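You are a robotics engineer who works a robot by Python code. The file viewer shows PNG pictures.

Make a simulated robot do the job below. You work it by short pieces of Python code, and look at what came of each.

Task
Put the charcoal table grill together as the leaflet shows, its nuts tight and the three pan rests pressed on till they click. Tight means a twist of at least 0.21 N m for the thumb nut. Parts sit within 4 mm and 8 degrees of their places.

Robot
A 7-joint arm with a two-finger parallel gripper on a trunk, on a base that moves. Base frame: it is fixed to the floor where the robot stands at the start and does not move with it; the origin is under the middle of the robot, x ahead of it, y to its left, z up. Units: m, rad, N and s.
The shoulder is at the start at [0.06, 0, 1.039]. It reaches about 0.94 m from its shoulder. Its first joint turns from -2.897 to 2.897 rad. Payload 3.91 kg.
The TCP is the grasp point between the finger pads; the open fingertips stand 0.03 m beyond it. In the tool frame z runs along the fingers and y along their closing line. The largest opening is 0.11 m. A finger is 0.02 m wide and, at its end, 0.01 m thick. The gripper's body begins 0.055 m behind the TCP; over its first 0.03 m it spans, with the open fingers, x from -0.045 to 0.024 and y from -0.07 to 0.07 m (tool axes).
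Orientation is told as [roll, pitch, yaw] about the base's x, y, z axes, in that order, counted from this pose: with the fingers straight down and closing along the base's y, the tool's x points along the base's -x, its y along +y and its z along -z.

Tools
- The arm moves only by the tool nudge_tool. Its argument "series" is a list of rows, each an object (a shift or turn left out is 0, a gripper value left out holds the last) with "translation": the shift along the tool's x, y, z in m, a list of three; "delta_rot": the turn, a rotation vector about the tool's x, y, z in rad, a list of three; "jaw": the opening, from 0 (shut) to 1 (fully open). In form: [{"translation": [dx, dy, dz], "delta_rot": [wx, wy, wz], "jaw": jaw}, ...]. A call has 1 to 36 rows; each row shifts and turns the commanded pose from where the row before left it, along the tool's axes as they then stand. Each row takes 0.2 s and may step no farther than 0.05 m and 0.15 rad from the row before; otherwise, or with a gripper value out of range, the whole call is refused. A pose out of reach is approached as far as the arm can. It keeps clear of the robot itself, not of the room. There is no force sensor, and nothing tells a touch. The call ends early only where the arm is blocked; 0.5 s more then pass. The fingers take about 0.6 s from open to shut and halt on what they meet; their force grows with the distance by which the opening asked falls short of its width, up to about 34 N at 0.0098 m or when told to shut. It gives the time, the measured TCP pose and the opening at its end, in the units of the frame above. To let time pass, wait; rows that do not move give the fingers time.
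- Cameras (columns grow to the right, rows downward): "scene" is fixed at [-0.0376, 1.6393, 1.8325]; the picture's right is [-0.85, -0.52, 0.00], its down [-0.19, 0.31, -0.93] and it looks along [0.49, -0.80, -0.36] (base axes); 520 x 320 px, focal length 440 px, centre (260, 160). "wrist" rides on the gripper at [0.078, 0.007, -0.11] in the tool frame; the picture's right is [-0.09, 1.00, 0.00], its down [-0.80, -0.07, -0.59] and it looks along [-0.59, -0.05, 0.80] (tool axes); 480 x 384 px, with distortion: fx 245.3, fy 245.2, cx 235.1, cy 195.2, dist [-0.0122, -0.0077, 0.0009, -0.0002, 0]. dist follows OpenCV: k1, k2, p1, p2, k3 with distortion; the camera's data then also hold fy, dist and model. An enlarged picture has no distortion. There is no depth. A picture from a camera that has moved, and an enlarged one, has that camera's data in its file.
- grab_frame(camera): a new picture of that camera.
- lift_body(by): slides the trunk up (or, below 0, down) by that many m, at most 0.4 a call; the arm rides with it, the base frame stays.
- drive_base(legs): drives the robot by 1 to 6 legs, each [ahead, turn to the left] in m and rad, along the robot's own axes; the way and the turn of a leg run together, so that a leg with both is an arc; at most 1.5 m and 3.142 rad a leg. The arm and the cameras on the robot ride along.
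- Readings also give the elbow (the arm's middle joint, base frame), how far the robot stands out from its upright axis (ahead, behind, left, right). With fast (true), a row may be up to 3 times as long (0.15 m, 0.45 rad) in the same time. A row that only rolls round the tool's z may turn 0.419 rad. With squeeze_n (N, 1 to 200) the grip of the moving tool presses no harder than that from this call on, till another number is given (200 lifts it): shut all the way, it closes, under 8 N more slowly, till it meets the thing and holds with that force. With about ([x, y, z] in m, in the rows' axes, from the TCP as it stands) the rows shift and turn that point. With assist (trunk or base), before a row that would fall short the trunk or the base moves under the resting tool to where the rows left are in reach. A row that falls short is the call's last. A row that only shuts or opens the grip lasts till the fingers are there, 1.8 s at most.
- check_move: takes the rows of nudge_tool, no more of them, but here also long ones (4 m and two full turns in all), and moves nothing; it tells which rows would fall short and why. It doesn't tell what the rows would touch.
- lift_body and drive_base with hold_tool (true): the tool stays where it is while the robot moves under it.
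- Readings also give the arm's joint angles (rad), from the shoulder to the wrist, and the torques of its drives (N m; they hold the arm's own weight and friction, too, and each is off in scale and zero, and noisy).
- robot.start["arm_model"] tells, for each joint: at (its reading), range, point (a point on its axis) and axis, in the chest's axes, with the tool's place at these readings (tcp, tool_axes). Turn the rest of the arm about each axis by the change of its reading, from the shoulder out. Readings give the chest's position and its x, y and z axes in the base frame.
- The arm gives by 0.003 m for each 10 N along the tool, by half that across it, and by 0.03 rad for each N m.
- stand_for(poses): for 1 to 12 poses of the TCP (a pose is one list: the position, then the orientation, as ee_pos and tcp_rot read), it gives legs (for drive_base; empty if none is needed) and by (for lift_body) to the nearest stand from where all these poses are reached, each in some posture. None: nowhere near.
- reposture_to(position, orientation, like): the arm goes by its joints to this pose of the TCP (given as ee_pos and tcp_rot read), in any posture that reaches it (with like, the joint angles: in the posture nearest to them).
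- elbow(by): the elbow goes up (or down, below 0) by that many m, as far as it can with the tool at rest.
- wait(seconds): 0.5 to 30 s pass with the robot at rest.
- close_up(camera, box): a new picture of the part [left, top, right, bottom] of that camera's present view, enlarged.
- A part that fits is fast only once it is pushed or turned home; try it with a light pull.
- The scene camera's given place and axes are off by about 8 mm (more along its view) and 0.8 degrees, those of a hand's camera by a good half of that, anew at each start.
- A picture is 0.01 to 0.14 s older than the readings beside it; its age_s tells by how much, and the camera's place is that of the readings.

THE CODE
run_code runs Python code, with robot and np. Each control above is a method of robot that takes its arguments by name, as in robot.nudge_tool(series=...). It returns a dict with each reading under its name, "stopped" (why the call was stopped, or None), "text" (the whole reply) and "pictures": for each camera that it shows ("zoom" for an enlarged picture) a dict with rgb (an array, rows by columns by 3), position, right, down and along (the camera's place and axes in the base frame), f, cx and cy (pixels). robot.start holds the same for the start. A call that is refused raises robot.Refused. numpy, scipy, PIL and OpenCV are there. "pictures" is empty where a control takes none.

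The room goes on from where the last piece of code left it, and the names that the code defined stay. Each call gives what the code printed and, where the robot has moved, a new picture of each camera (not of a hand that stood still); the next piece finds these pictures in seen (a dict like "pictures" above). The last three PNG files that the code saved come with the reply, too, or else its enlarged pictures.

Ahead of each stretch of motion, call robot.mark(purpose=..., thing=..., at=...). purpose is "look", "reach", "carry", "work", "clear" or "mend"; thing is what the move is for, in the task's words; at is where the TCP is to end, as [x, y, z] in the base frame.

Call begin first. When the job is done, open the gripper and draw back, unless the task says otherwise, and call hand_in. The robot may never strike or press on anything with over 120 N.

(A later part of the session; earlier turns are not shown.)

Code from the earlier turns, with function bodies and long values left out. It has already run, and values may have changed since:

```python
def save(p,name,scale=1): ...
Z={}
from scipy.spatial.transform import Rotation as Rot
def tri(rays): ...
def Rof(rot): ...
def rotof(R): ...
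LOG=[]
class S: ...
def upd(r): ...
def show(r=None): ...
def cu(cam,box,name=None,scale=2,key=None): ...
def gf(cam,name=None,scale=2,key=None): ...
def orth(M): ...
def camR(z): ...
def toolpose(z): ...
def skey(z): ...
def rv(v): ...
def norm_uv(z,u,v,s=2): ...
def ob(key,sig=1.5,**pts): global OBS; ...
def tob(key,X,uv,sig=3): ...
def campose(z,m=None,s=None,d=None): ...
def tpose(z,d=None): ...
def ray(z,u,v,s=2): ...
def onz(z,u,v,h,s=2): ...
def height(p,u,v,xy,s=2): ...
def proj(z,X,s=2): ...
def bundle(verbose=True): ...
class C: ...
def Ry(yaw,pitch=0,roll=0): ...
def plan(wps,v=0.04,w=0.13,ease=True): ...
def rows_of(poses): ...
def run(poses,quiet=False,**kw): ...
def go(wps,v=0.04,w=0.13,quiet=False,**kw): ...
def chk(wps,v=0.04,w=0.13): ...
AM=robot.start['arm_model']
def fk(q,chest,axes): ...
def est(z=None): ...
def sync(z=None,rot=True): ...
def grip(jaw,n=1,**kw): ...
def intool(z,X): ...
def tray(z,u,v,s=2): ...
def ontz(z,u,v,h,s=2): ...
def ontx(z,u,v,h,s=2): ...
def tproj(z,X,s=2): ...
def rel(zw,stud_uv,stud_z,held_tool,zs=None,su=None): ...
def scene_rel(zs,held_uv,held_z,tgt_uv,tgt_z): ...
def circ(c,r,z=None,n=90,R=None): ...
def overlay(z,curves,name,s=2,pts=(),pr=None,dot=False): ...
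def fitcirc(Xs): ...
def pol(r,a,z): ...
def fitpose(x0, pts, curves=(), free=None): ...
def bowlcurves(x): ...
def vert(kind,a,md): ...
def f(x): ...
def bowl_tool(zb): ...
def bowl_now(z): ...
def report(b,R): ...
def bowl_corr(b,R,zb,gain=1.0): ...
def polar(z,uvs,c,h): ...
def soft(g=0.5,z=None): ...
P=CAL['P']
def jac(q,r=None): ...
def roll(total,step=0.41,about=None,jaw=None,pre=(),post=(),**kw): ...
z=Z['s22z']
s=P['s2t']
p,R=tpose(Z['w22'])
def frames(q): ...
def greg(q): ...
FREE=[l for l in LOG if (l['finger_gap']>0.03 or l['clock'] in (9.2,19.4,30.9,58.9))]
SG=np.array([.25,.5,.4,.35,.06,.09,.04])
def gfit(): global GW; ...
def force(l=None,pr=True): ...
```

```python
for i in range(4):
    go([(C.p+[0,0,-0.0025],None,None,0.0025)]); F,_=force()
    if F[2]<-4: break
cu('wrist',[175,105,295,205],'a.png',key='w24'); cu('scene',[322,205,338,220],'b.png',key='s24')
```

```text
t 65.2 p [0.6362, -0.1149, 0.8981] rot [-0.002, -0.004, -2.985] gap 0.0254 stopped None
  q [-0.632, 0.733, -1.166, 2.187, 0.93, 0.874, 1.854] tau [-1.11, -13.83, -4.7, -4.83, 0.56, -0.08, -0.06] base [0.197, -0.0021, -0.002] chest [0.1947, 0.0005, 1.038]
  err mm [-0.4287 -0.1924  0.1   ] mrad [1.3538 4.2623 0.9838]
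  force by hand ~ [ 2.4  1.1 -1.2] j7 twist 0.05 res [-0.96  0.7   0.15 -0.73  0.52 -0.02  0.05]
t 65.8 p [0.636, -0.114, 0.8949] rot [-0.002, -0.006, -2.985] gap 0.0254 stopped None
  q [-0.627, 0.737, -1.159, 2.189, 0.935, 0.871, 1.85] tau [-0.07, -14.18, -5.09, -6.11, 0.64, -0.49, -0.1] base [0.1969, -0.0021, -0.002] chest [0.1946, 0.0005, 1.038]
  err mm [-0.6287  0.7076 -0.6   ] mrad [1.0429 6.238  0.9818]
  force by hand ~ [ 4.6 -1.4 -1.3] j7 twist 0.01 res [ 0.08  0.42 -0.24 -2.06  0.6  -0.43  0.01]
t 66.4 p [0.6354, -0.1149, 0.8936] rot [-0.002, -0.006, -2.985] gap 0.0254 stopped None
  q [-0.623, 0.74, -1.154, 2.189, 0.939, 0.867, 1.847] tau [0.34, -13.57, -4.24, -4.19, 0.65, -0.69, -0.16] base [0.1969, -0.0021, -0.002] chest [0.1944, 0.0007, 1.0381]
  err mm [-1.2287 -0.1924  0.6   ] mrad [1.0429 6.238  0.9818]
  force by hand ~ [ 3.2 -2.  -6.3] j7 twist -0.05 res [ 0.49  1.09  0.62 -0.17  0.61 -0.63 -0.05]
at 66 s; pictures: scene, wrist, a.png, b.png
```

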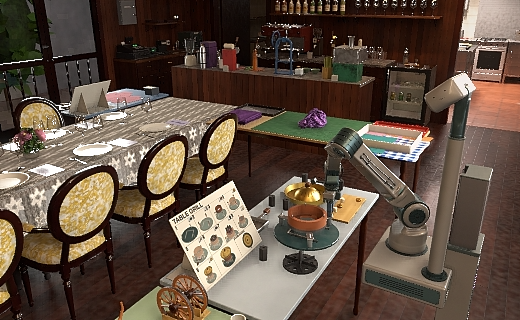

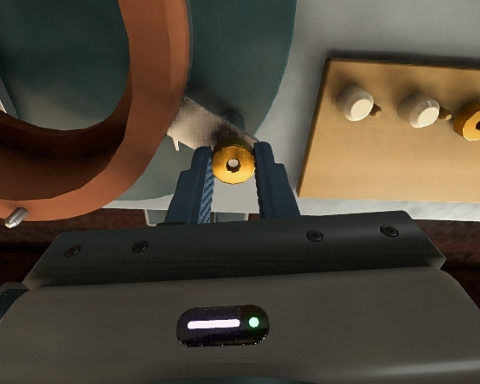

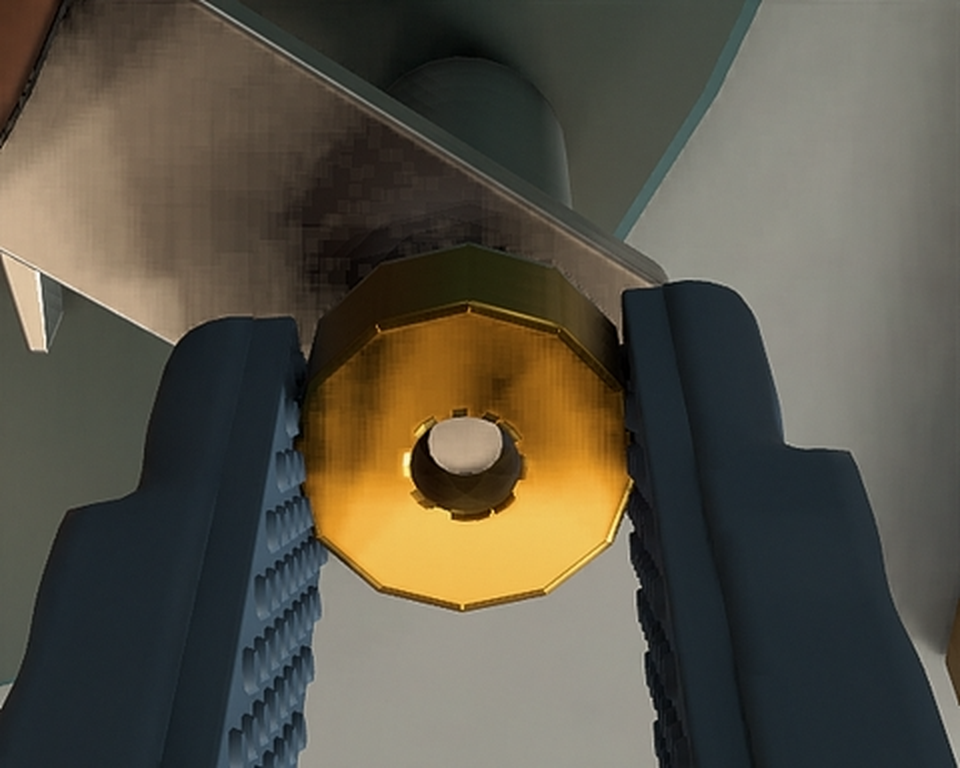

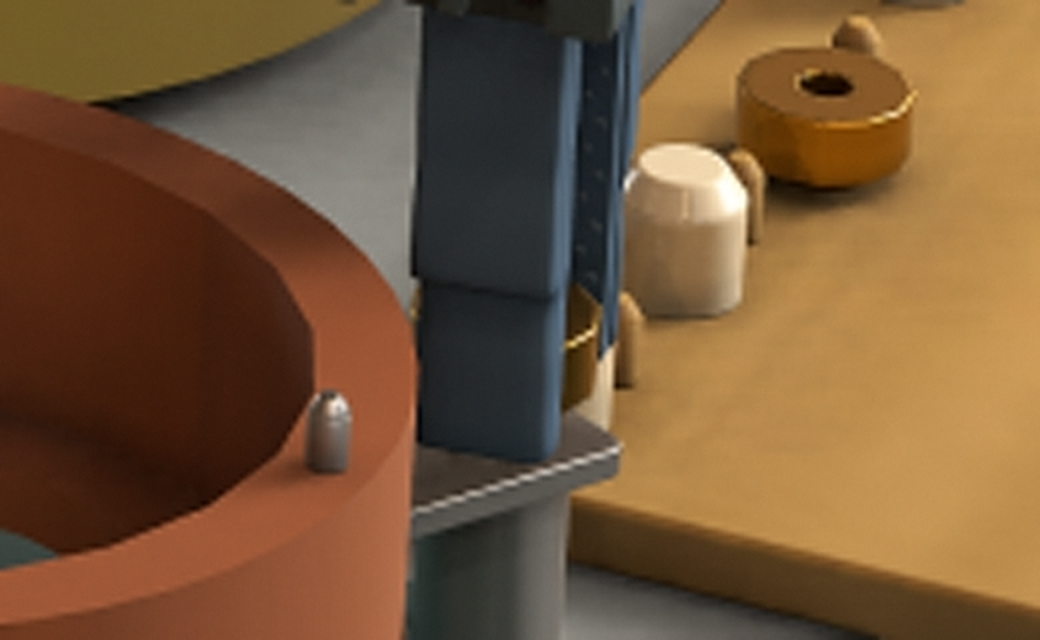

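```python
roll(np.radians(60),step=0.35,about=[0.0007,0,0]); force()
grip(0.345)
roll(-np.radians(360),step=0.41); force()
cu('wrist',[175,105,295,205],'a.png',key='w25'); cu('scene',[322,205,338,220],'b.png',key='s25')
```

```text
t 67.4 p [0.6377, -0.1115, 0.8934] rot [-0.004, -0.003, 2.257] gap 0.0253 stopped None
  q [-0.703, 0.902, -1.312, 2.192, 1.101, 1.026, 2.759] tau [0.7, -13.38, -6.35, -5.15, 0.64, -1.05, -0.05] base [0.1969, -0.0021, -0.002] chest [0.1952, 0.0006, 1.0377]
  err mm [0.8195 2.5544 0.4   ] mrad [ 4.8512 -1.2108  6.994 ]
  force by hand ~ [ 5.3 -4.  -5.2] j7 twist 0.06 res [ 0.85  1.75 -0.22 -1.7   0.64 -0.96  0.06]
t 68.0 p [0.637, -0.113, 0.8909] rot [-0.003, 0.006, 2.247] gap 0.0384 stopped None
  q [-0.703, 0.908, -1.312, 2.196, 1.112, 1.018, 2.763] tau [-0.31, -15.12, -6.47, -2.82, -0.03, -0.11, -0.13] base [0.197, -0.0021, -0.002] chest [0.1954, 0.0001, 1.0388]
t 71.7 p [0.6361, -0.1135, 0.8921] rot [0.002, 0.002, 2.253] gap 0.0384 stopped None
  q [0.389, 0.4, 0.117, 2.192, -0.089, 0.553, -2.461] tau [-1.0, -15.04, 0.58, -4.71, 0.05, -0.03, -0.07] base [0.1969, -0.0021, -0.002] chest [0.1954, 0.0007, 1.0384]
  err mm [-0.7805  0.5544 -0.9   ] mrad [-2.8129  0.2956  2.998 ]
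  force by hand ~ [ 0.3  1.  -0.5] j7 twist 0.04 res [-0.85  0.24 -0.45  0.06  0.09  0.03  0.04]
at 72 s; pictures: scene, wrist, a.png, b.png
```

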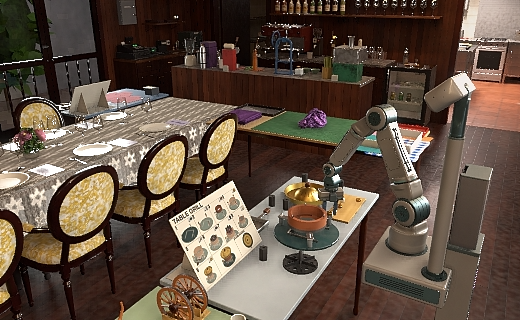

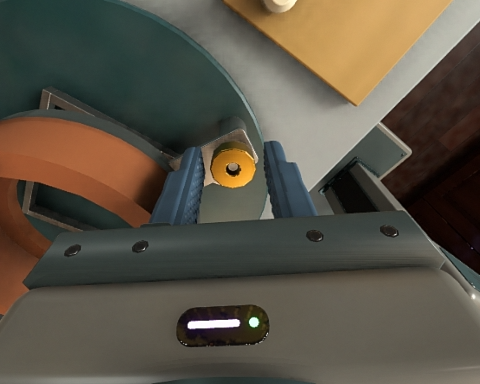

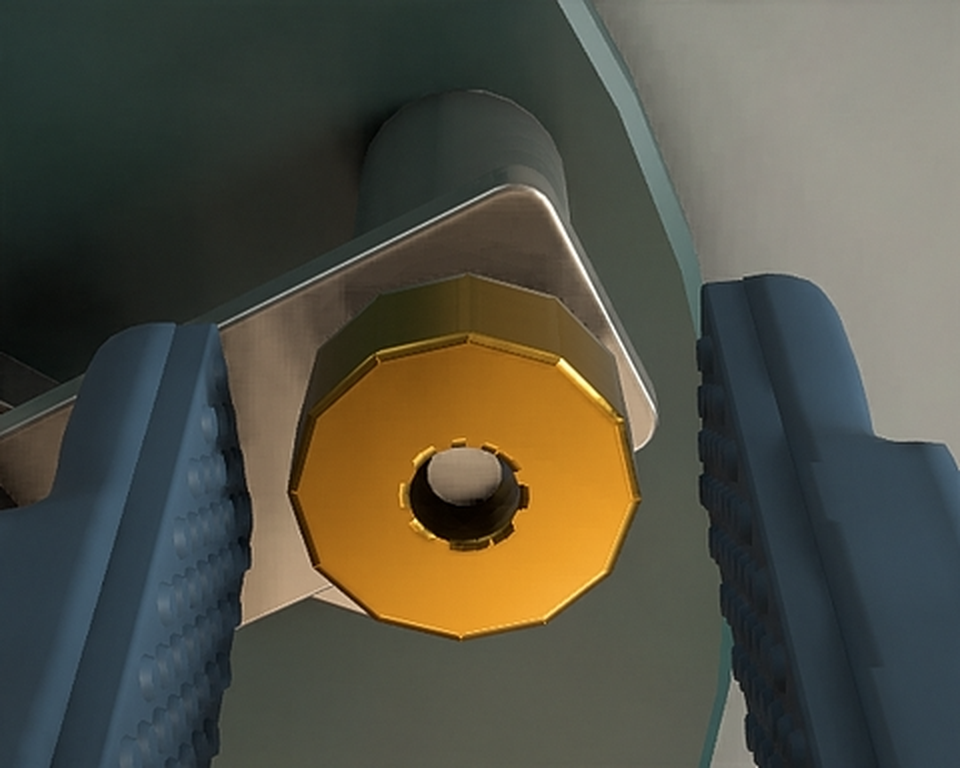

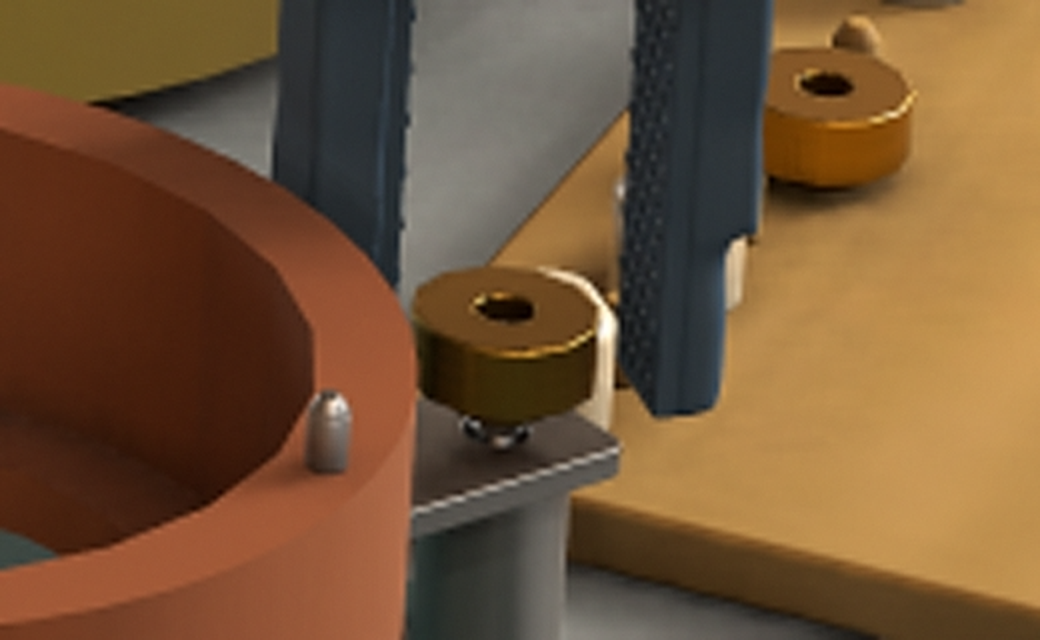

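```python
def nutfit(z,NV,r0=0.01400):
    hs=np.linspace(0.01,0.03,21); rs=[fitcirc([ontz(z,u,v,h) for u,v in NV])[1] for h in hs]; h=np.interp(r0,rs,hs)
    c,_=fitcirc([ontz(z,u,v,h) for u,v in NV]); return np.r_[c,h]
print(nutfit(Z['w25'],[(469,334),(558,353),(620,417),(641,499),(611,573),(545,625),(462,640),(377,621),(314,568),(288,490),(310,416),(376,353)]))
print(nutfit(Z['w19'],[(284,439),(316,360),(392,309),(488,299),(575,337),(626,407),(632,485),(592,556),(521,599),(433,604),(353,578),(297,513)]))
p,R=tpose(Z['w25']); print('nut top z scene',height(Z['s25'],505,309,P['s2t']), 'tool z',p[2],C.p[2], 'n3',height(Z['s25'],826,84,P['n3']))
h=p[2]-height(Z['s25'],505,309,P['s2t']); print(h,ontz(Z['w25'],464,494,h),ontz(Z['w25'],463,477,C.p[2]-P['s2t'][2]))
```

```text
[-0.001  -0.0002  0.0182]
[ 0.0009 -0.0005  0.0203]
nut top z scene 0.8742728762316143 tool z 0.891817581516734 0.8930000000000001 n3 0.8247249102288352
0.017544705285119644 [-0.0005 -0.0002  0.0175] [-0.0017 -0.0004  0.0224]
at 72 s; pictures: none, as the robot has not moved
```

```python
def stroke(deg,shift=(0,0,0),sq=13,feed=True):
    pre=[{'translation':list(map(float,shift))}] if np.any(shift) else []
    pre+=[{'jaw':0.0}]
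    r=roll(np.radians(deg),step=0.41,pre=pre,squeeze_n=sq); return force()
def back(deg,dz=0.00125):
    return roll(-np.radians(deg),step=0.41,pre=[{'jaw':0.345}],post=[{'translation':[0,0,dz]}] if dz else [])
def nutz(key,uv,stud): return height(Z[key],*uv,P[stud])
stroke(360,(-0.0009,-0.0002,0.0))
cu('wrist',[175,105,295,205],'c.png',key='w26')
back(360)
cu('wrist',[175,105,295,205],'a.png',key='w27'); cu('scene',[322,205,338,220],'b.png',key='s27')
```

```text
t 76.5 p [0.6364, -0.114, 0.8912] rot [-0.001, 0.001, 2.246] gap 0.0256 stopped None
  q [-0.703, 0.906, -1.311, 2.194, 1.107, 1.021, 2.77] tau [-0.76, -15.22, -5.81, -3.47, 0.07, 0.22, -0.15] base [0.1969, -0.0021, -0.002] chest [0.1953, 0.0007, 1.0386]
  err mm [-0.0708 -0.7715 -1.8   ] mrad [-0.1527 -1.4059 -3.9995]
  force by hand ~ [-0.   1.5  0.4] j7 twist -0.04 res [-0.61 -0.07  0.33 -0.05  0.07  0.31 -0.04]
t 80.7 p [0.6356, -0.1126, 0.8904] rot [-0.001, -0.001, 2.255] gap 0.0375 stopped None
  q [0.358, 0.398, 0.082, 2.196, -0.059, 0.552, -2.485] tau [-0.57, -14.69, 0.5, -4.57, 0.07, -0.07, -0.07] base [0.1969, -0.0021, -0.002] chest [0.1958, 0.0008, 1.0388]
  err mm [-0.8708  0.6285 -1.35  ] mrad [ 1.4066 -0.1464  4.9995]
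at 81 s; pictures: scene, wrist, c.png, a.png, b.png
```

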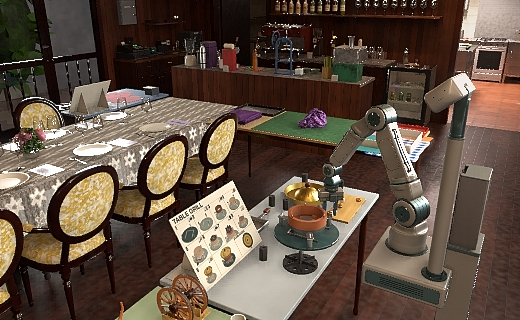

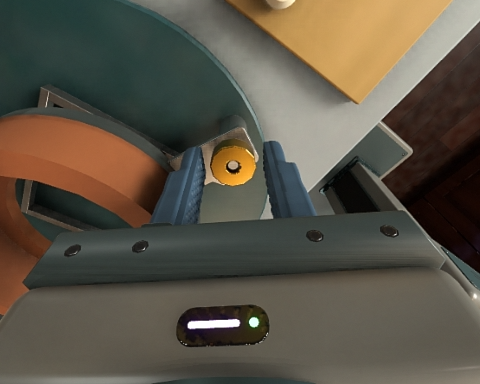

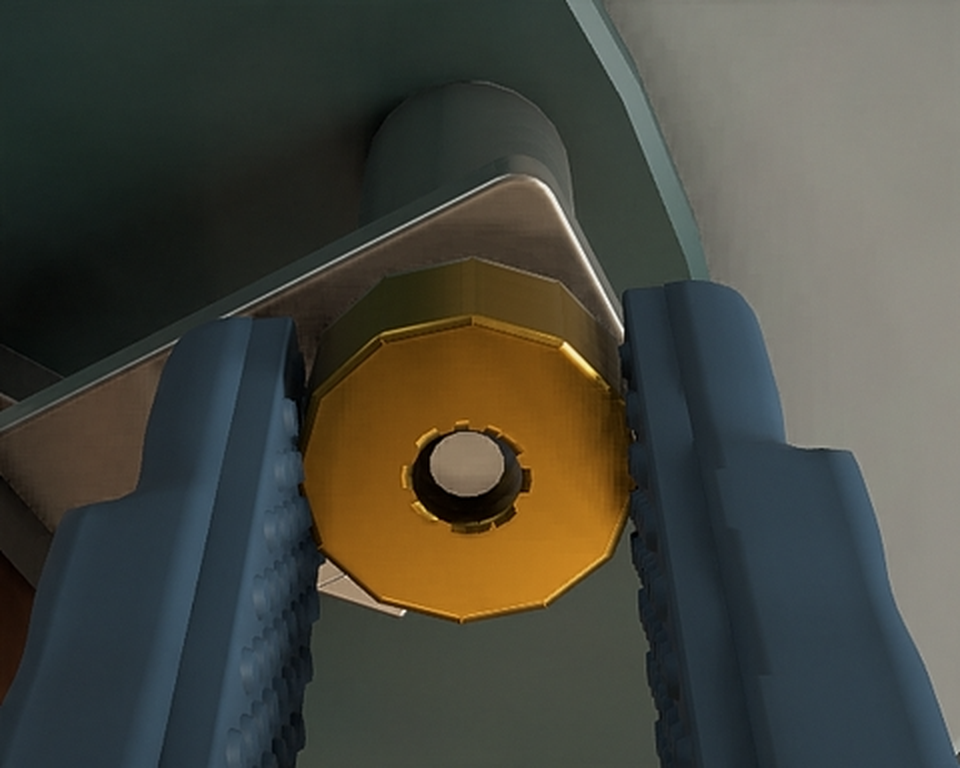

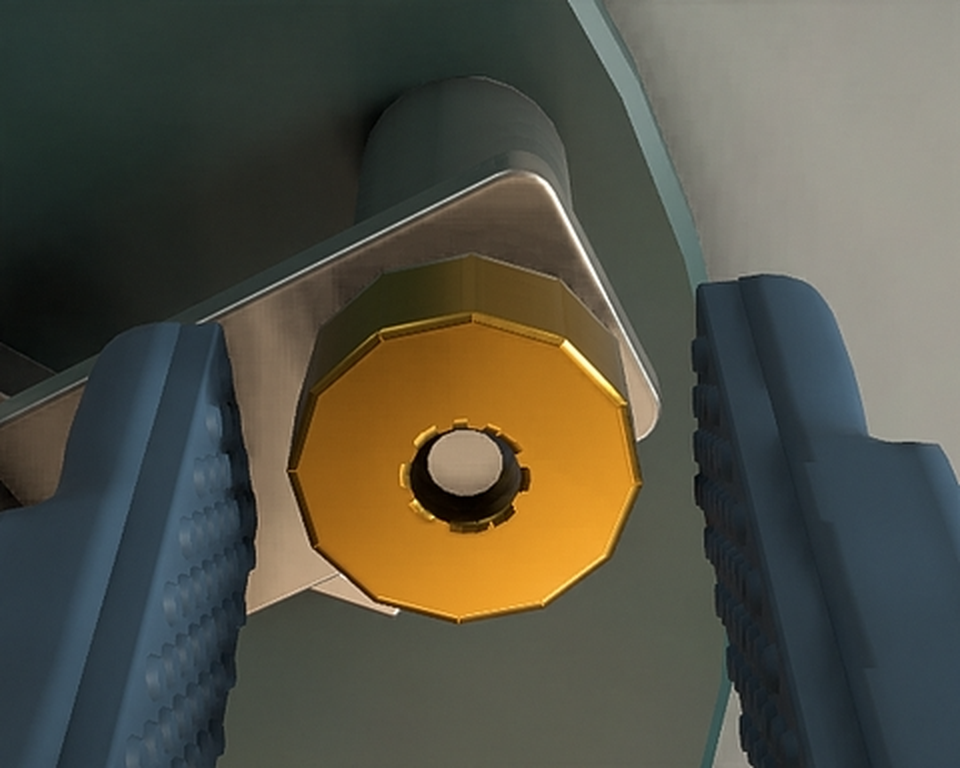

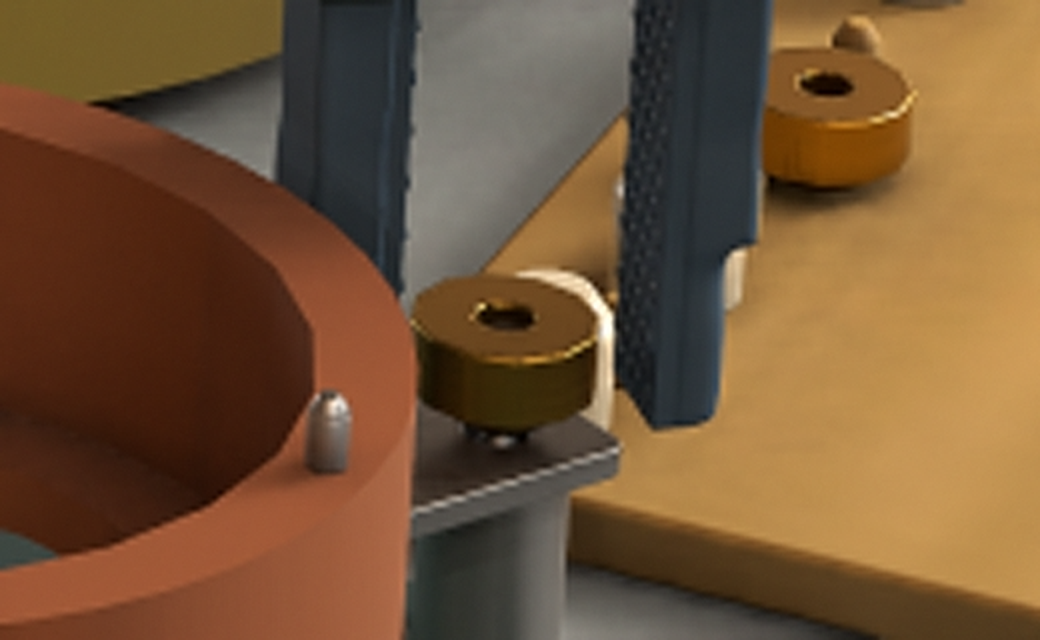

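```python
for i in range(2):
    F,tw=stroke(360)
    cu('wrist',[175,105,295,205],'c.png',key='w28')
    if abs(tw)>0.15: break
    back(360)
cu('wrist',[175,105,295,205],'a.png',key='w29'); cu('scene',[322,205,338,220],'b.png',key='s29')
```

```text
t 85.8 p [0.6367, -0.1144, 0.8906] rot [-0.004, 0.003, 2.247] gap 0.0253 stopped None
  q [-0.707, 0.913, -1.314, 2.199, 1.121, 1.021, 2.758] tau [-0.31, -16.16, -8.71, -2.93, -0.39, -0.07, -0.18] base [0.1969, -0.0021, -0.002] chest [0.1961, 0.0, 1.0392]
  err mm [ 0.2292 -1.1715 -1.15  ] mrad [ 0.171  -4.9971 -2.994 ]
  force by hand ~ [-3.2  0.4  8.5] j7 twist -0.07 res [-0.16 -0.99 -2.54  0.44 -0.4   0.02 -0.07]
t 90.6 p [0.6358, -0.1131, 0.8891] rot [0.001, -0.002, 2.246] gap 0.0374 stopped None
  q [0.36, 0.401, 0.084, 2.194, -0.063, 0.55, -2.477] tau [-0.46, -14.75, 0.76, -4.49, -0.07, -0.01, -0.09] base [0.1969, -0.0021, -0.002] chest [0.1958, -0.0009, 1.038]
  err mm [-0.6708  0.1285 -1.4   ] mrad [ 0.932   2.0326 -3.999 ]
t 95.1 p [0.6362, -0.113, 0.8889] rot [-0.004, 0.001, 2.241] gap 0.0257 stopped None
  q [-0.709, 0.927, -1.323, 2.197, 1.127, 1.035, 2.756] tau [-0.91, -15.44, -7.32, -3.58, 0.2, 0.08, -0.1] base [0.1969, -0.0021, -0.002] chest [0.1958, -0.0011, 1.0378]
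  err mm [-0.2708  0.2285 -1.6   ] mrad [ 1.7178 -3.7482 -8.998 ]
  force by hand ~ [-0.1  1.3  3.7] j7 twist 0.01 res [-0.76 -0.2  -1.05 -0.26  0.19  0.17  0.01]
t 99.1 p [0.6356, -0.1131, 0.889] rot [0.004, -0.003, 2.253] gap 0.0374 stopped None
  q [0.351, 0.401, 0.075, 2.194, -0.059, 0.552, -2.485] tau [-0.44, -14.89, 1.0, -4.46, 0.04, -0.08, -0.13] base [0.1969, -0.0021, -0.002] chest [0.1956, -0.0011, 1.0378]
  err mm [-0.8708  0.1285 -0.25  ] mrad [-0.186   4.9965  3.006 ]
at 99 s; pictures: scene, wrist, c.png, a.png, b.png
```

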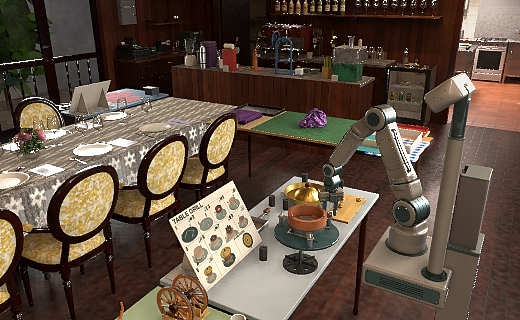

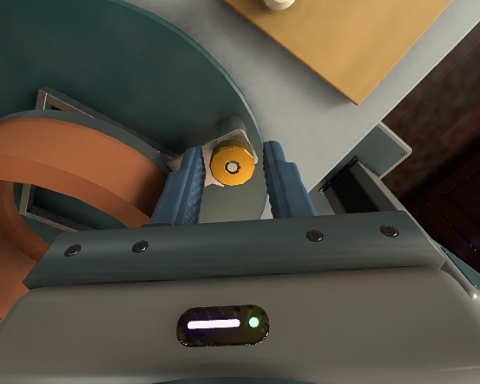

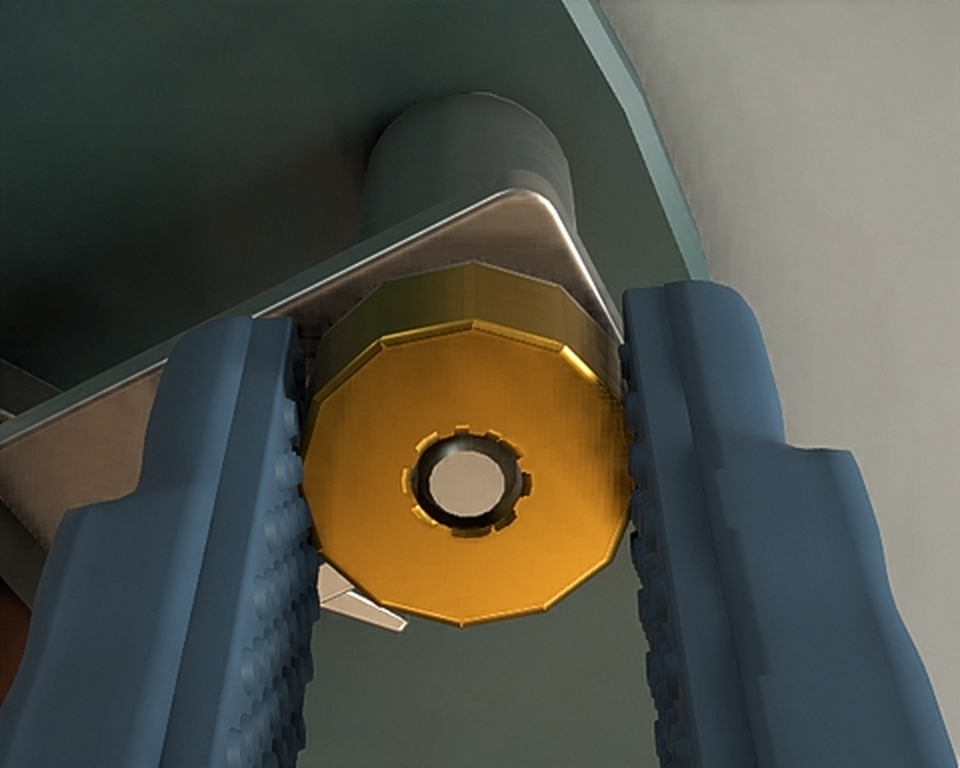

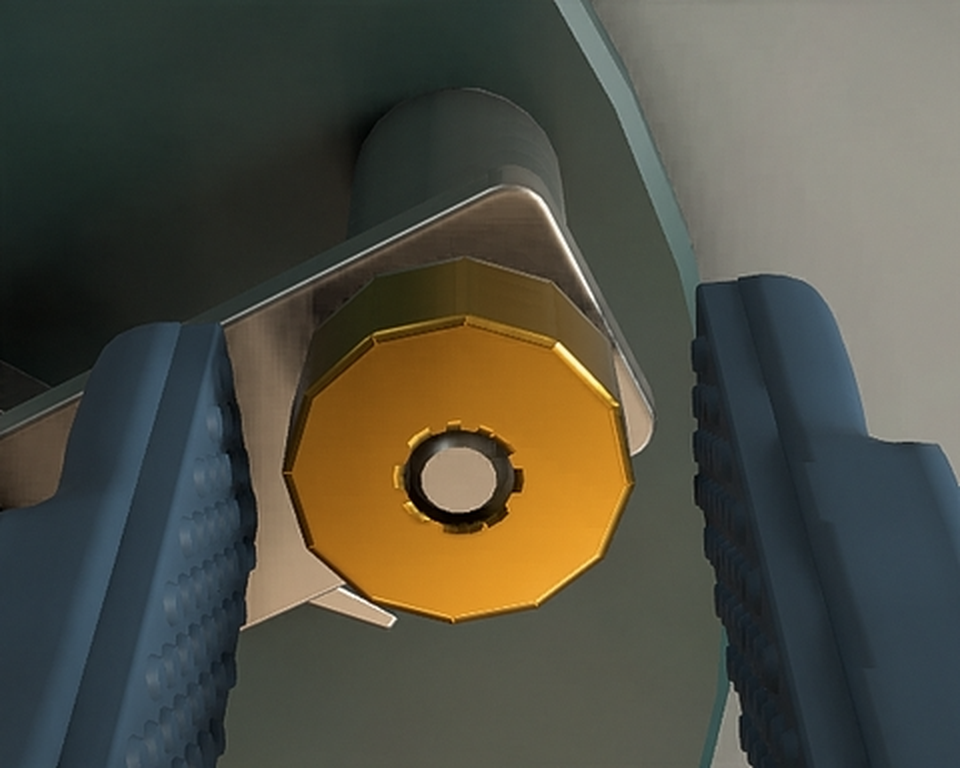

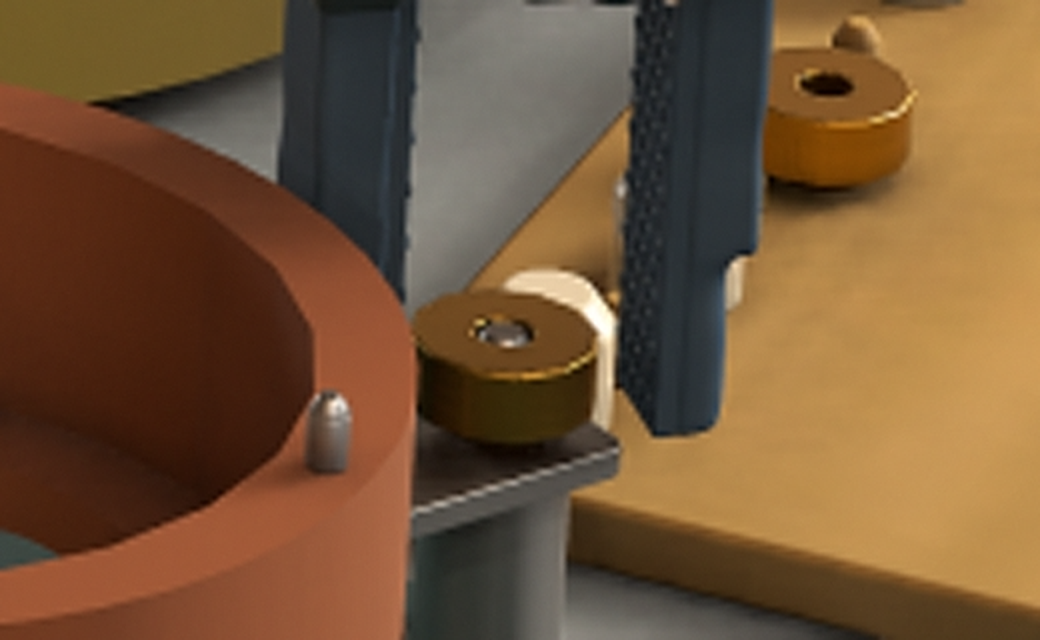

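```python
F,tw=stroke(120,(0,-0.0004,0)); tot=120
while abs(tw)<0.15 and tot<360:
    roll(np.radians(80)); F,tw=force(); tot+=80
print('total',tot)
cu('wrist',[175,105,295,205],'a.png',key='w30'); cu('scene',[322,205,338,220],'b.png',key='s30')
```

```text
t 102.6 p [0.6391, -0.1149, 0.888] rot [-0.004, -0.009, 0.146] gap 0.0255 stopped None
  q [-0.089, 0.436, -0.438, 2.197, 0.346, 0.562, -0.752] tau [-0.77, -14.15, -0.48, -2.23, -0.07, 1.08, -0.07] base [0.197, -0.0021, -0.002] chest [0.1958, -0.0002, 1.0378]
  err mm [ 2.318  -1.9227 -1.25  ] mrad [-2.6025 -9.4988 -9.6228]
  force by hand ~ [-4.3  2.6 -0.2] j7 twist 0.04 res [-0.62  0.76  0.44  2.34 -0.05  1.05  0.04]
t 103.8 p [0.6367, -0.1159, 0.8892] rot [0.006, -0.006, -1.248] gap 0.0255 stopped None
  q [-0.37, 0.531, -0.785, 2.199, 0.639, 0.642, 0.372] tau [-1.74, -14.7, -1.48, -3.0, 0.17, 0.94, -0.08] base [0.1969, -0.0021, -0.002] chest [0.1956, -0.0004, 1.0382]
  err mm [-0.082  -2.9227 -0.05  ] mrad [-3.7589 -7.6073 -7.3235]
  force by hand ~ [-2.5  4.3  1.2] j7 twist 0.03 res [-1.59 -0.15  1.    1.41  0.15  0.92  0.03]
t 105.0 p [0.636, -0.1142, 0.8882] rot [0.004, 0.001, -2.647] gap 0.0255 stopped None
  q [-0.6, 0.716, -1.108, 2.197, 0.932, 0.82, 1.518] tau [-2.65, -15.06, -3.32, -4.51, 0.55, 0.96, -0.1] base [0.1969, -0.0021, -0.002] chest [0.1954, -0.0005, 1.0377]
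  err mm [-0.782  -1.2227 -1.05  ] mrad [ -3.0319  -2.7942 -10.0801]
  force by hand ~ [0.9 5.7 2. ] j7 twist 0.01 res [-2.5  -0.39  1.25 -0.5   0.5   1.01  0.01]
t 106.3 p [0.6376, -0.1129, 0.8885] rot [-0.001, 0.007, 2.237] gap 0.0259 stopped None
  q [-0.71, 0.929, -1.321, 2.197, 1.131, 1.026, 2.763] tau [-2.07, -14.88, -4.98, -3.7, 0.64, 0.72, -0.1] base [0.1969, -0.0021, -0.002] chest [0.1957, -0.0004, 1.0388]
  err mm [ 0.818   0.0773 -0.75  ] mrad [ -4.8519  -5.1439 -12.9964]
  force by hand ~ [ 1.7  4.3 -1.3] j7 twist 0.01 res [-1.92  0.39  1.3  -0.4   0.63  0.82  0.01]
total 360
at 106 s; pictures: scene, wrist, a.png, b.png
```

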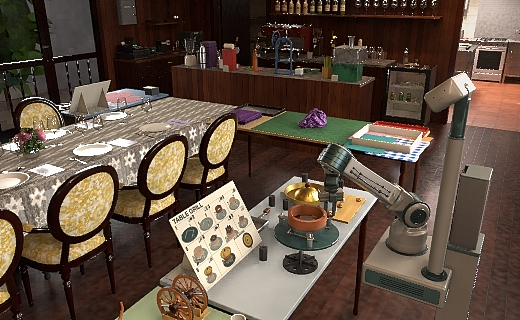

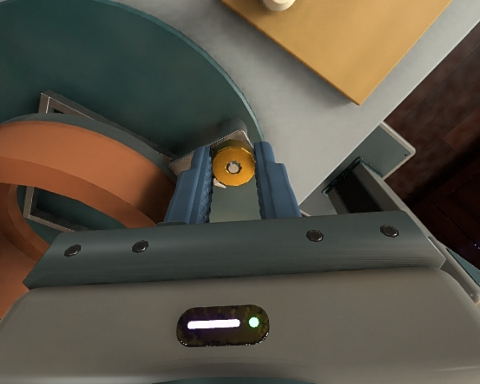

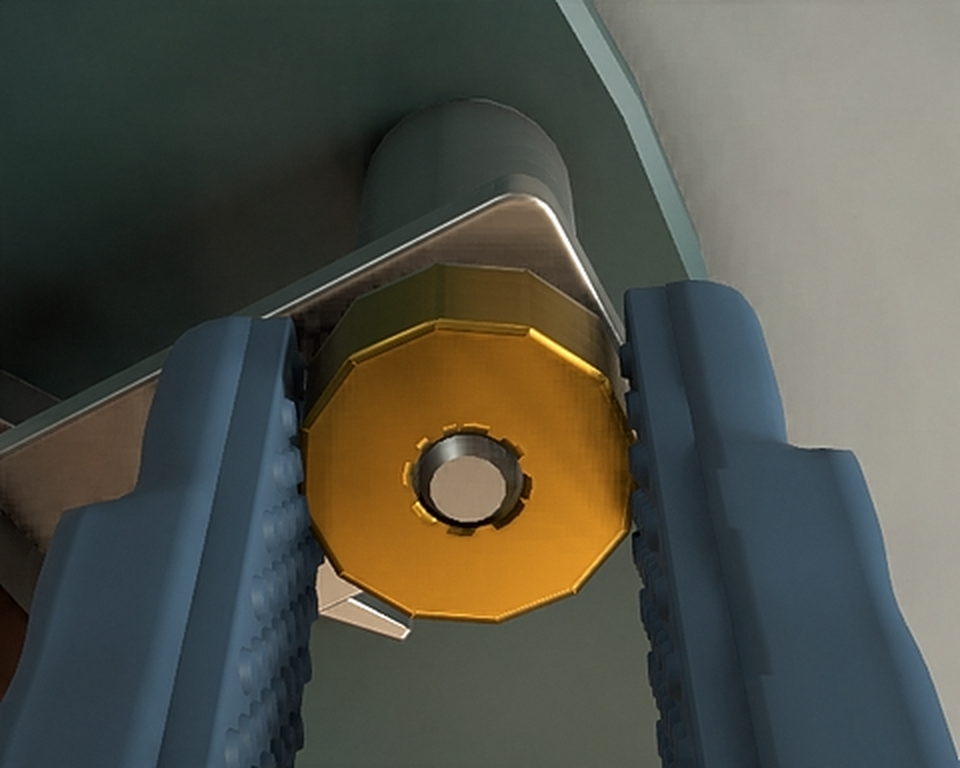

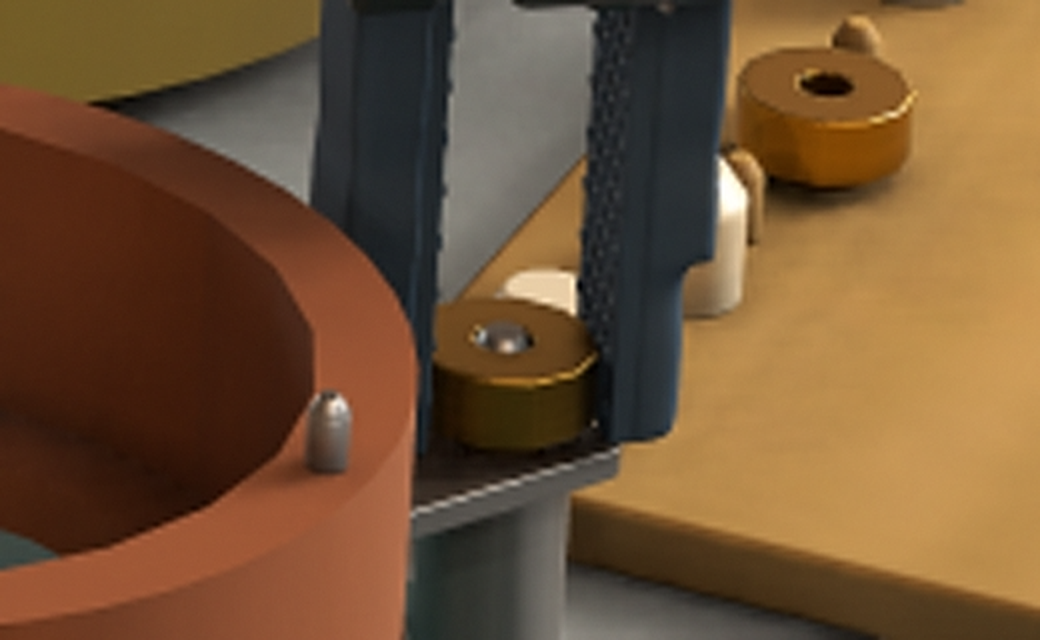

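```python
back(102,dz=0.0005); force(); tw0=S.tau[6]
cu('wrist',[175,105,295,205],'a.png',key='w31')
grip(0.0,squeeze_n=26); force()
for i in range(5):
    roll(np.radians(5)); F,tw=force()
    if abs(tw)>0.33: break
cu('wrist',[175,105,295,205],'b.png',key='w32')
```

```text
t 108.4 p [0.6349, -0.1129, 0.888] rot [0.001, -0.001, -2.248] gap 0.0374 stopped None
  q [-0.548, 0.658, -1.023, 2.197, 0.85, 0.764, 1.192] tau [-0.36, -13.75, -4.42, -3.87, 0.11, 0.11, -0.04] base [0.1969, -0.0021, -0.002] chest [0.1959, -0.0003, 1.0392]
  err mm [-1.882   0.0773 -0.75  ] mrad [-1.4063 -0.1492  4.95  ]
  force by hand ~ [-0.4  0.1 -0.5] j7 twist 0.07 res [-0.21  0.85 -0.45  0.28  0.07  0.13  0.07]
t 109.2 p [0.637, -0.1132, 0.8884] rot [0.002, -0.003, -2.25] gap 0.0267 stopped None
  q [-0.546, 0.658, -1.025, 2.196, 0.85, 0.763, 1.194] tau [-1.45, -13.9, -3.74, -2.97, -0.09, 0.61, -0.09] base [0.197, -0.0021, -0.002] chest [0.1962, -0.0005, 1.0392]
  force by hand ~ [-2.2  2.9  0.4] j7 twist 0.02 res [-1.3   0.69  0.23  1.19 -0.13  0.64  0.02]
t 109.8 p [0.6389, -0.1119, 0.8874] rot [0.005, 0.001, -2.343] gap 0.0264 stopped None
  q [-0.56, 0.668, -1.04, 2.197, 0.869, 0.77, 1.269] tau [-0.99, -13.14, -4.0, -2.04, -0.39, 0.78, -0.06] base [0.197, -0.0021, -0.002] chest [0.1962, 0.0002, 1.0393]
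  err mm [ 2.118   1.0773 -1.35  ] mrad [-2.7662 -4.2834 -2.7866]
  force by hand ~ [-4.1  2.3 -0.5] j7 twist 0.05 res [-0.84  1.46  0.08  2.09 -0.43  0.81  0.05]
t 110.4 p [0.6386, -0.1124, 0.8874] rot [0.002, 0.006, -2.428] gap 0.0259 stopped None
  q [-0.565, 0.679, -1.056, 2.197, 0.887, 0.782, 1.339] tau [-0.06, -13.73, -4.13, -2.34, -0.32, 0.54, -0.12] base [0.197, -0.0021, -0.002] chest [0.196, 0.0004, 1.0393]
  err mm [ 1.818   0.5773 -1.35  ] mrad [ 2.4168 -5.8446 -0.5236]
  force by hand ~ [-3.6  0.8 -0.6] j7 twist -0.01 res [ 0.09  0.89  0.06  1.76 -0.36  0.58 -0.01]
t 111.2 p [0.6368, -0.1128, 0.8869] rot [0.005, 0.001, -2.512] gap 0.0252 stopped None
  q [-0.59, 0.703, -1.089, 2.197, 0.915, 0.805, 1.398] tau [-0.79, -13.97, -4.21, -3.38, -0.15, 0.64, 0.22] base [0.1969, -0.0021, -0.002] chest [0.1959, 0.0002, 1.0394]
  err mm [ 0.018   0.1773 -1.85  ] mrad [-3.4577 -3.7476  2.7464]
  force by hand ~ [-1.9  1.9  0.6] j7 twist 0.33 res [-0.64  0.69  0.22  0.66 -0.2   0.68  0.33]
t 111.8 p [0.6371, -0.1127, 0.887] rot [0.005, -0.001, -2.587] gap 0.0251 stopped None
  q [-0.597, 0.714, -1.101, 2.196, 0.927, 0.817, 1.464] tau [-1.06, -13.62, -4.19, -2.45, 0.19, 0.92, 0.28] base [0.1969, -0.0021, -0.002] chest [0.1959, 0.0001, 1.0394]
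  err mm [ 0.318   0.2773 -1.75  ] mrad [-4.7905 -1.747  15.0178]
  force by hand ~ [-2.8  2.9 -0.4] j7 twist 0.39 res [-0.91  1.08  0.34  1.56  0.15  0.96  0.39]
at 112 s; pictures: scene, wrist, a.png, b.png
```

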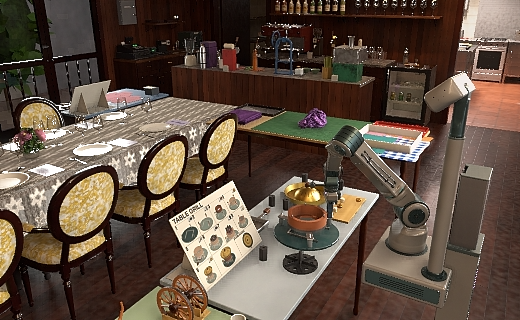

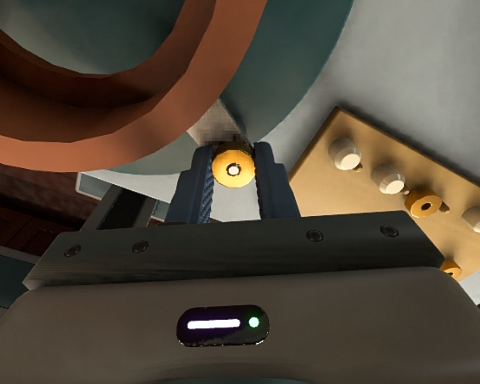

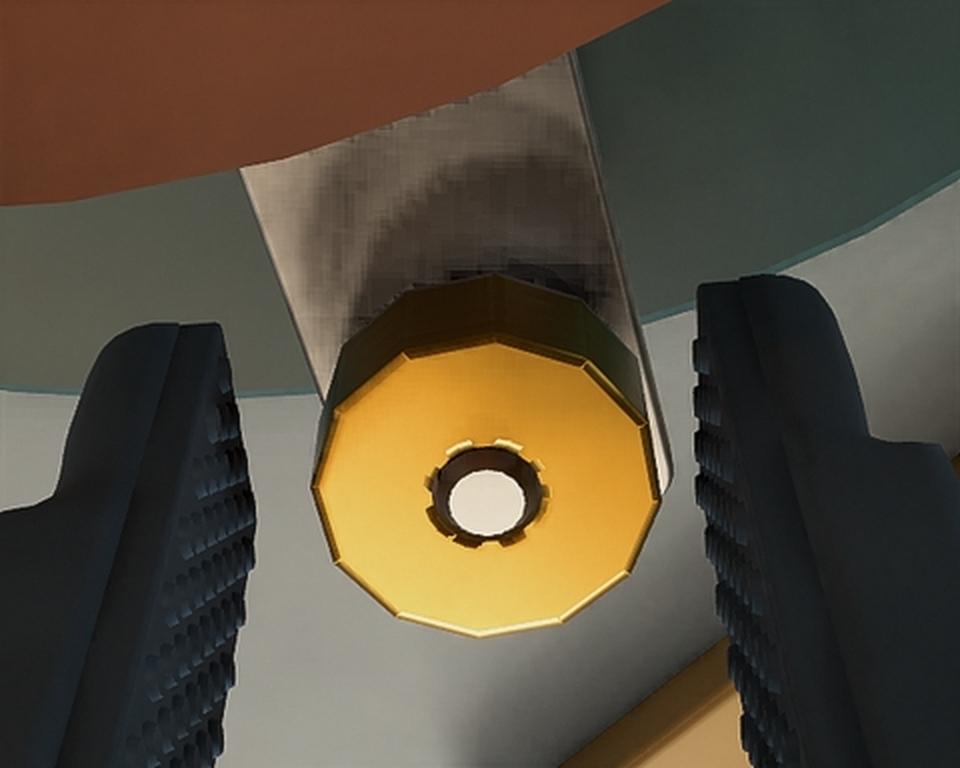

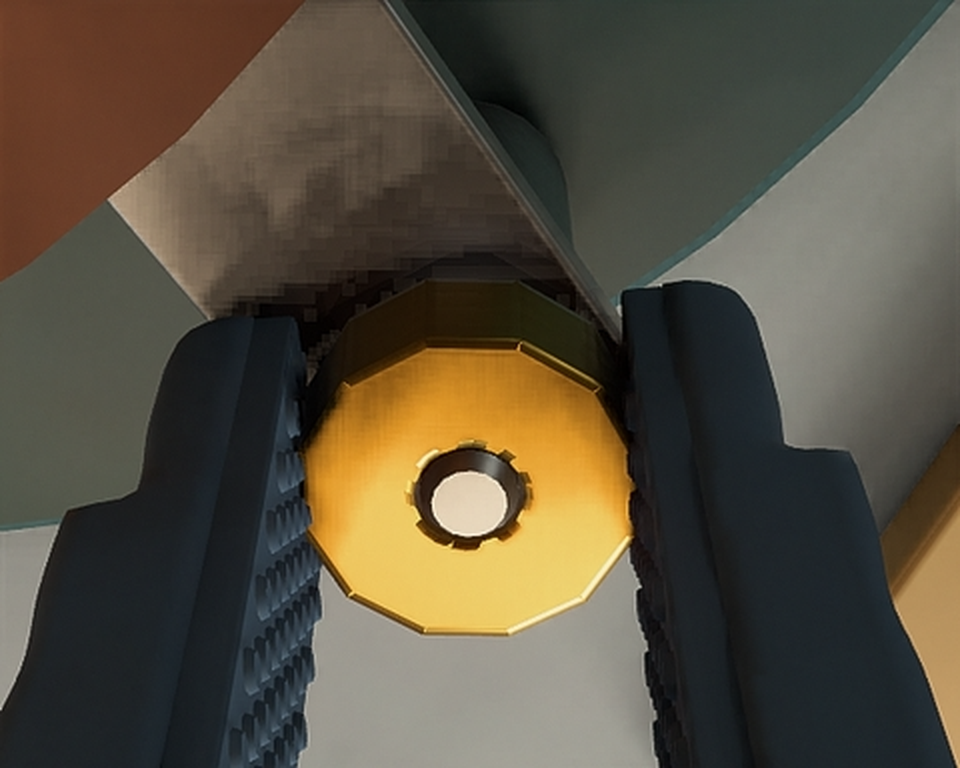

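```python
def nutang(key,NV):
    z=Z[key]; c=nutfit(z,NV); p,R=tpose(z); A=[]
    for uv in NV:
        d=R@(ontz(z,*uv,c[2])-c); A.append(np.arctan2(d[1],d[0]))
    a=np.degrees(np.angle(np.exp(12j*np.array(A)).sum())/12)%30; print(key,c,'angle mod 30',a.round(1),'top z',(p+R@c)[2].round(4))
nutang('w29',[(467,316),(556,340),(618,404),(635,483),(601,557),(538,607),(454,623),(370,601),(308,549),(283,472),(307,397),(374,335)])
nutang('w30',[(437,319),(528,324),(603,374),(630,532),(577,592),(499,623),(413,617),(339,575),(305,430),(352,358)])
nutang('w31',[(497,338),(585,362),(646,424),(661,502),(629,574),(563,624),(480,638),(396,616),(334,562),(311,486),(335,412),(405,354)])
nutang('w32',[(425,341),(520,342),(599,388),(587,599),(511,635),(423,633),(347,595),(344,385)])
```

```text
w29 [-0.0005 -0.0006  0.0201] angle mod 30 1.9 top z 0.8694
w30 [-0.0007  0.0002  0.0201] angle mod 30 13.6 top z 0.8682
w31 [-0.0023  0.0014  0.0201] angle mod 30 13.4 top z 0.8683
w32 [-0.0024  0.0001  0.0204] angle mod 30 10.7 top z 0.8671
at 112 s; pictures: none, as the robot has not moved
```

```python
robot.mark(purpose='clear',thing='thumb nut',at=[0.637,-0.114,0.93])
grip(0.36)
FREE+=[l for l in LOG[32:] if l['finger_gap']>0.035]; gfit()
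def turnpath(pts,y0,y1,jaw=None,v=0.04,w=0.145,f0=0.0,f1=1.0,R0_=None,pitch=0):
    """polyline through pts (rounded), yaw from y0 to y1 spread between fractions f0..f1 of the rows"""
    pts=np.array([C.p]+[np.array(p,float) for p in pts]); seg=np.linalg.norm(np.diff(pts,axis=0),axis=1); L=np.r_[0,np.cumsum(seg)]
    n=int(np.ceil(max(L[-1]/v*1.25,abs(y1-y0)/w/(f1-f0))))+1
    t=np.arange(1,n+1)/n; s=t-0.6*np.sin(2*np.pi*t)/(2*np.pi)*0.4
    out=[]; E=Ry(y0).T@C.R; er=Rot.from_matrix(E).as_rotvec()
    for ti,si in zip(t,s):
        p=np.array([np.interp(si*L[-1],L,pts[:,k]) for k in range(3)]); f=np.clip((ti-f0)/(f1-f0),0,1)
        out.append((p,Ry(y0+(y1-y0)*f)@rv(er*(1-ti)),C.jaw if jaw is None else C.jaw+(jaw-C.jaw)*np.clip((ti-0.25)*3,0,1)))
    return out
def then(poses,wps,**k):
    sv=(C.p,C.R,C.jaw); C.p,C.R,C.jaw=poses[-1]; more=plan(wps,**k); C.p,C.R,C.jaw=sv; return poses+more
def yaw_of(R): return rotof(R)[2]
a=P['n1']; yw=np.radians(-8); y0=yaw_of(C.R)
robot.mark(purpose='reach',thing='thumb nut',at=[*a[:2],0.8445])
ps=turnpath([C.p+[0,0,0.025],C.p+[-0.012,-0.03,0.035],[a[0],a[1]+0.03,0.885],[a[0],a[1],0.868]],y0,yw,jaw=0.38,f0=0.05)
run(then(ps,[([a[0]+.0005,a[1],0.845],None,None,0.012)]))
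cu('wrist',[175,105,295,205],'a.png',key='w33'); est(Z['w33'])
```

```text
t 112.3 p [0.6377, -0.1117, 0.8884] rot [0.003, -0.001, -2.601] gap 0.0402 stopped None
  q [-0.6, 0.717, -1.105, 2.197, 0.93, 0.819, 1.48] tau [-0.36, -13.93, -5.07, -3.7, 0.0, 0.12, -0.08] base [0.1969, -0.0021, -0.002] chest [0.1958, 0.0003, 1.0394]
rms [0.258  0.3554 0.2636 0.2789 0.0495 0.0676 0.0348] 24
t 116.9 p [0.5996, -0.4227, 0.8433] rot [0.004, -0.001, -0.143] gap 0.0417 stopped None
  q [0.59, 0.801, -0.421, 1.676, 0.442, 0.763, -1.08] tau [-0.22, -21.95, -2.43, -4.93, 0.0, 0.01, -0.07] base [0.1969, -0.0021, -0.002] chest [0.1977, -0.0, 1.0378]
  err mm [-1.6874 -0.6694 -1.7   ] mrad [ 3.8193 -1.5534 -3.3717]
cmd [ 0.6013 -0.422   0.845 ] ee [ 0.5996 -0.4227  0.8433] cam [ 0.5997 -0.4227  0.8423] fk [ 0.6013 -0.4224  0.8425]
   rot cmd [ 0.      0.     -0.1396] ee [0.004, -0.001, -0.143] cam [ 0.0038 -0.0001 -0.1436] fk [ 0.0032  0.0002 -0.1443]
at 117 s; pictures: scene, wrist, a.png
```

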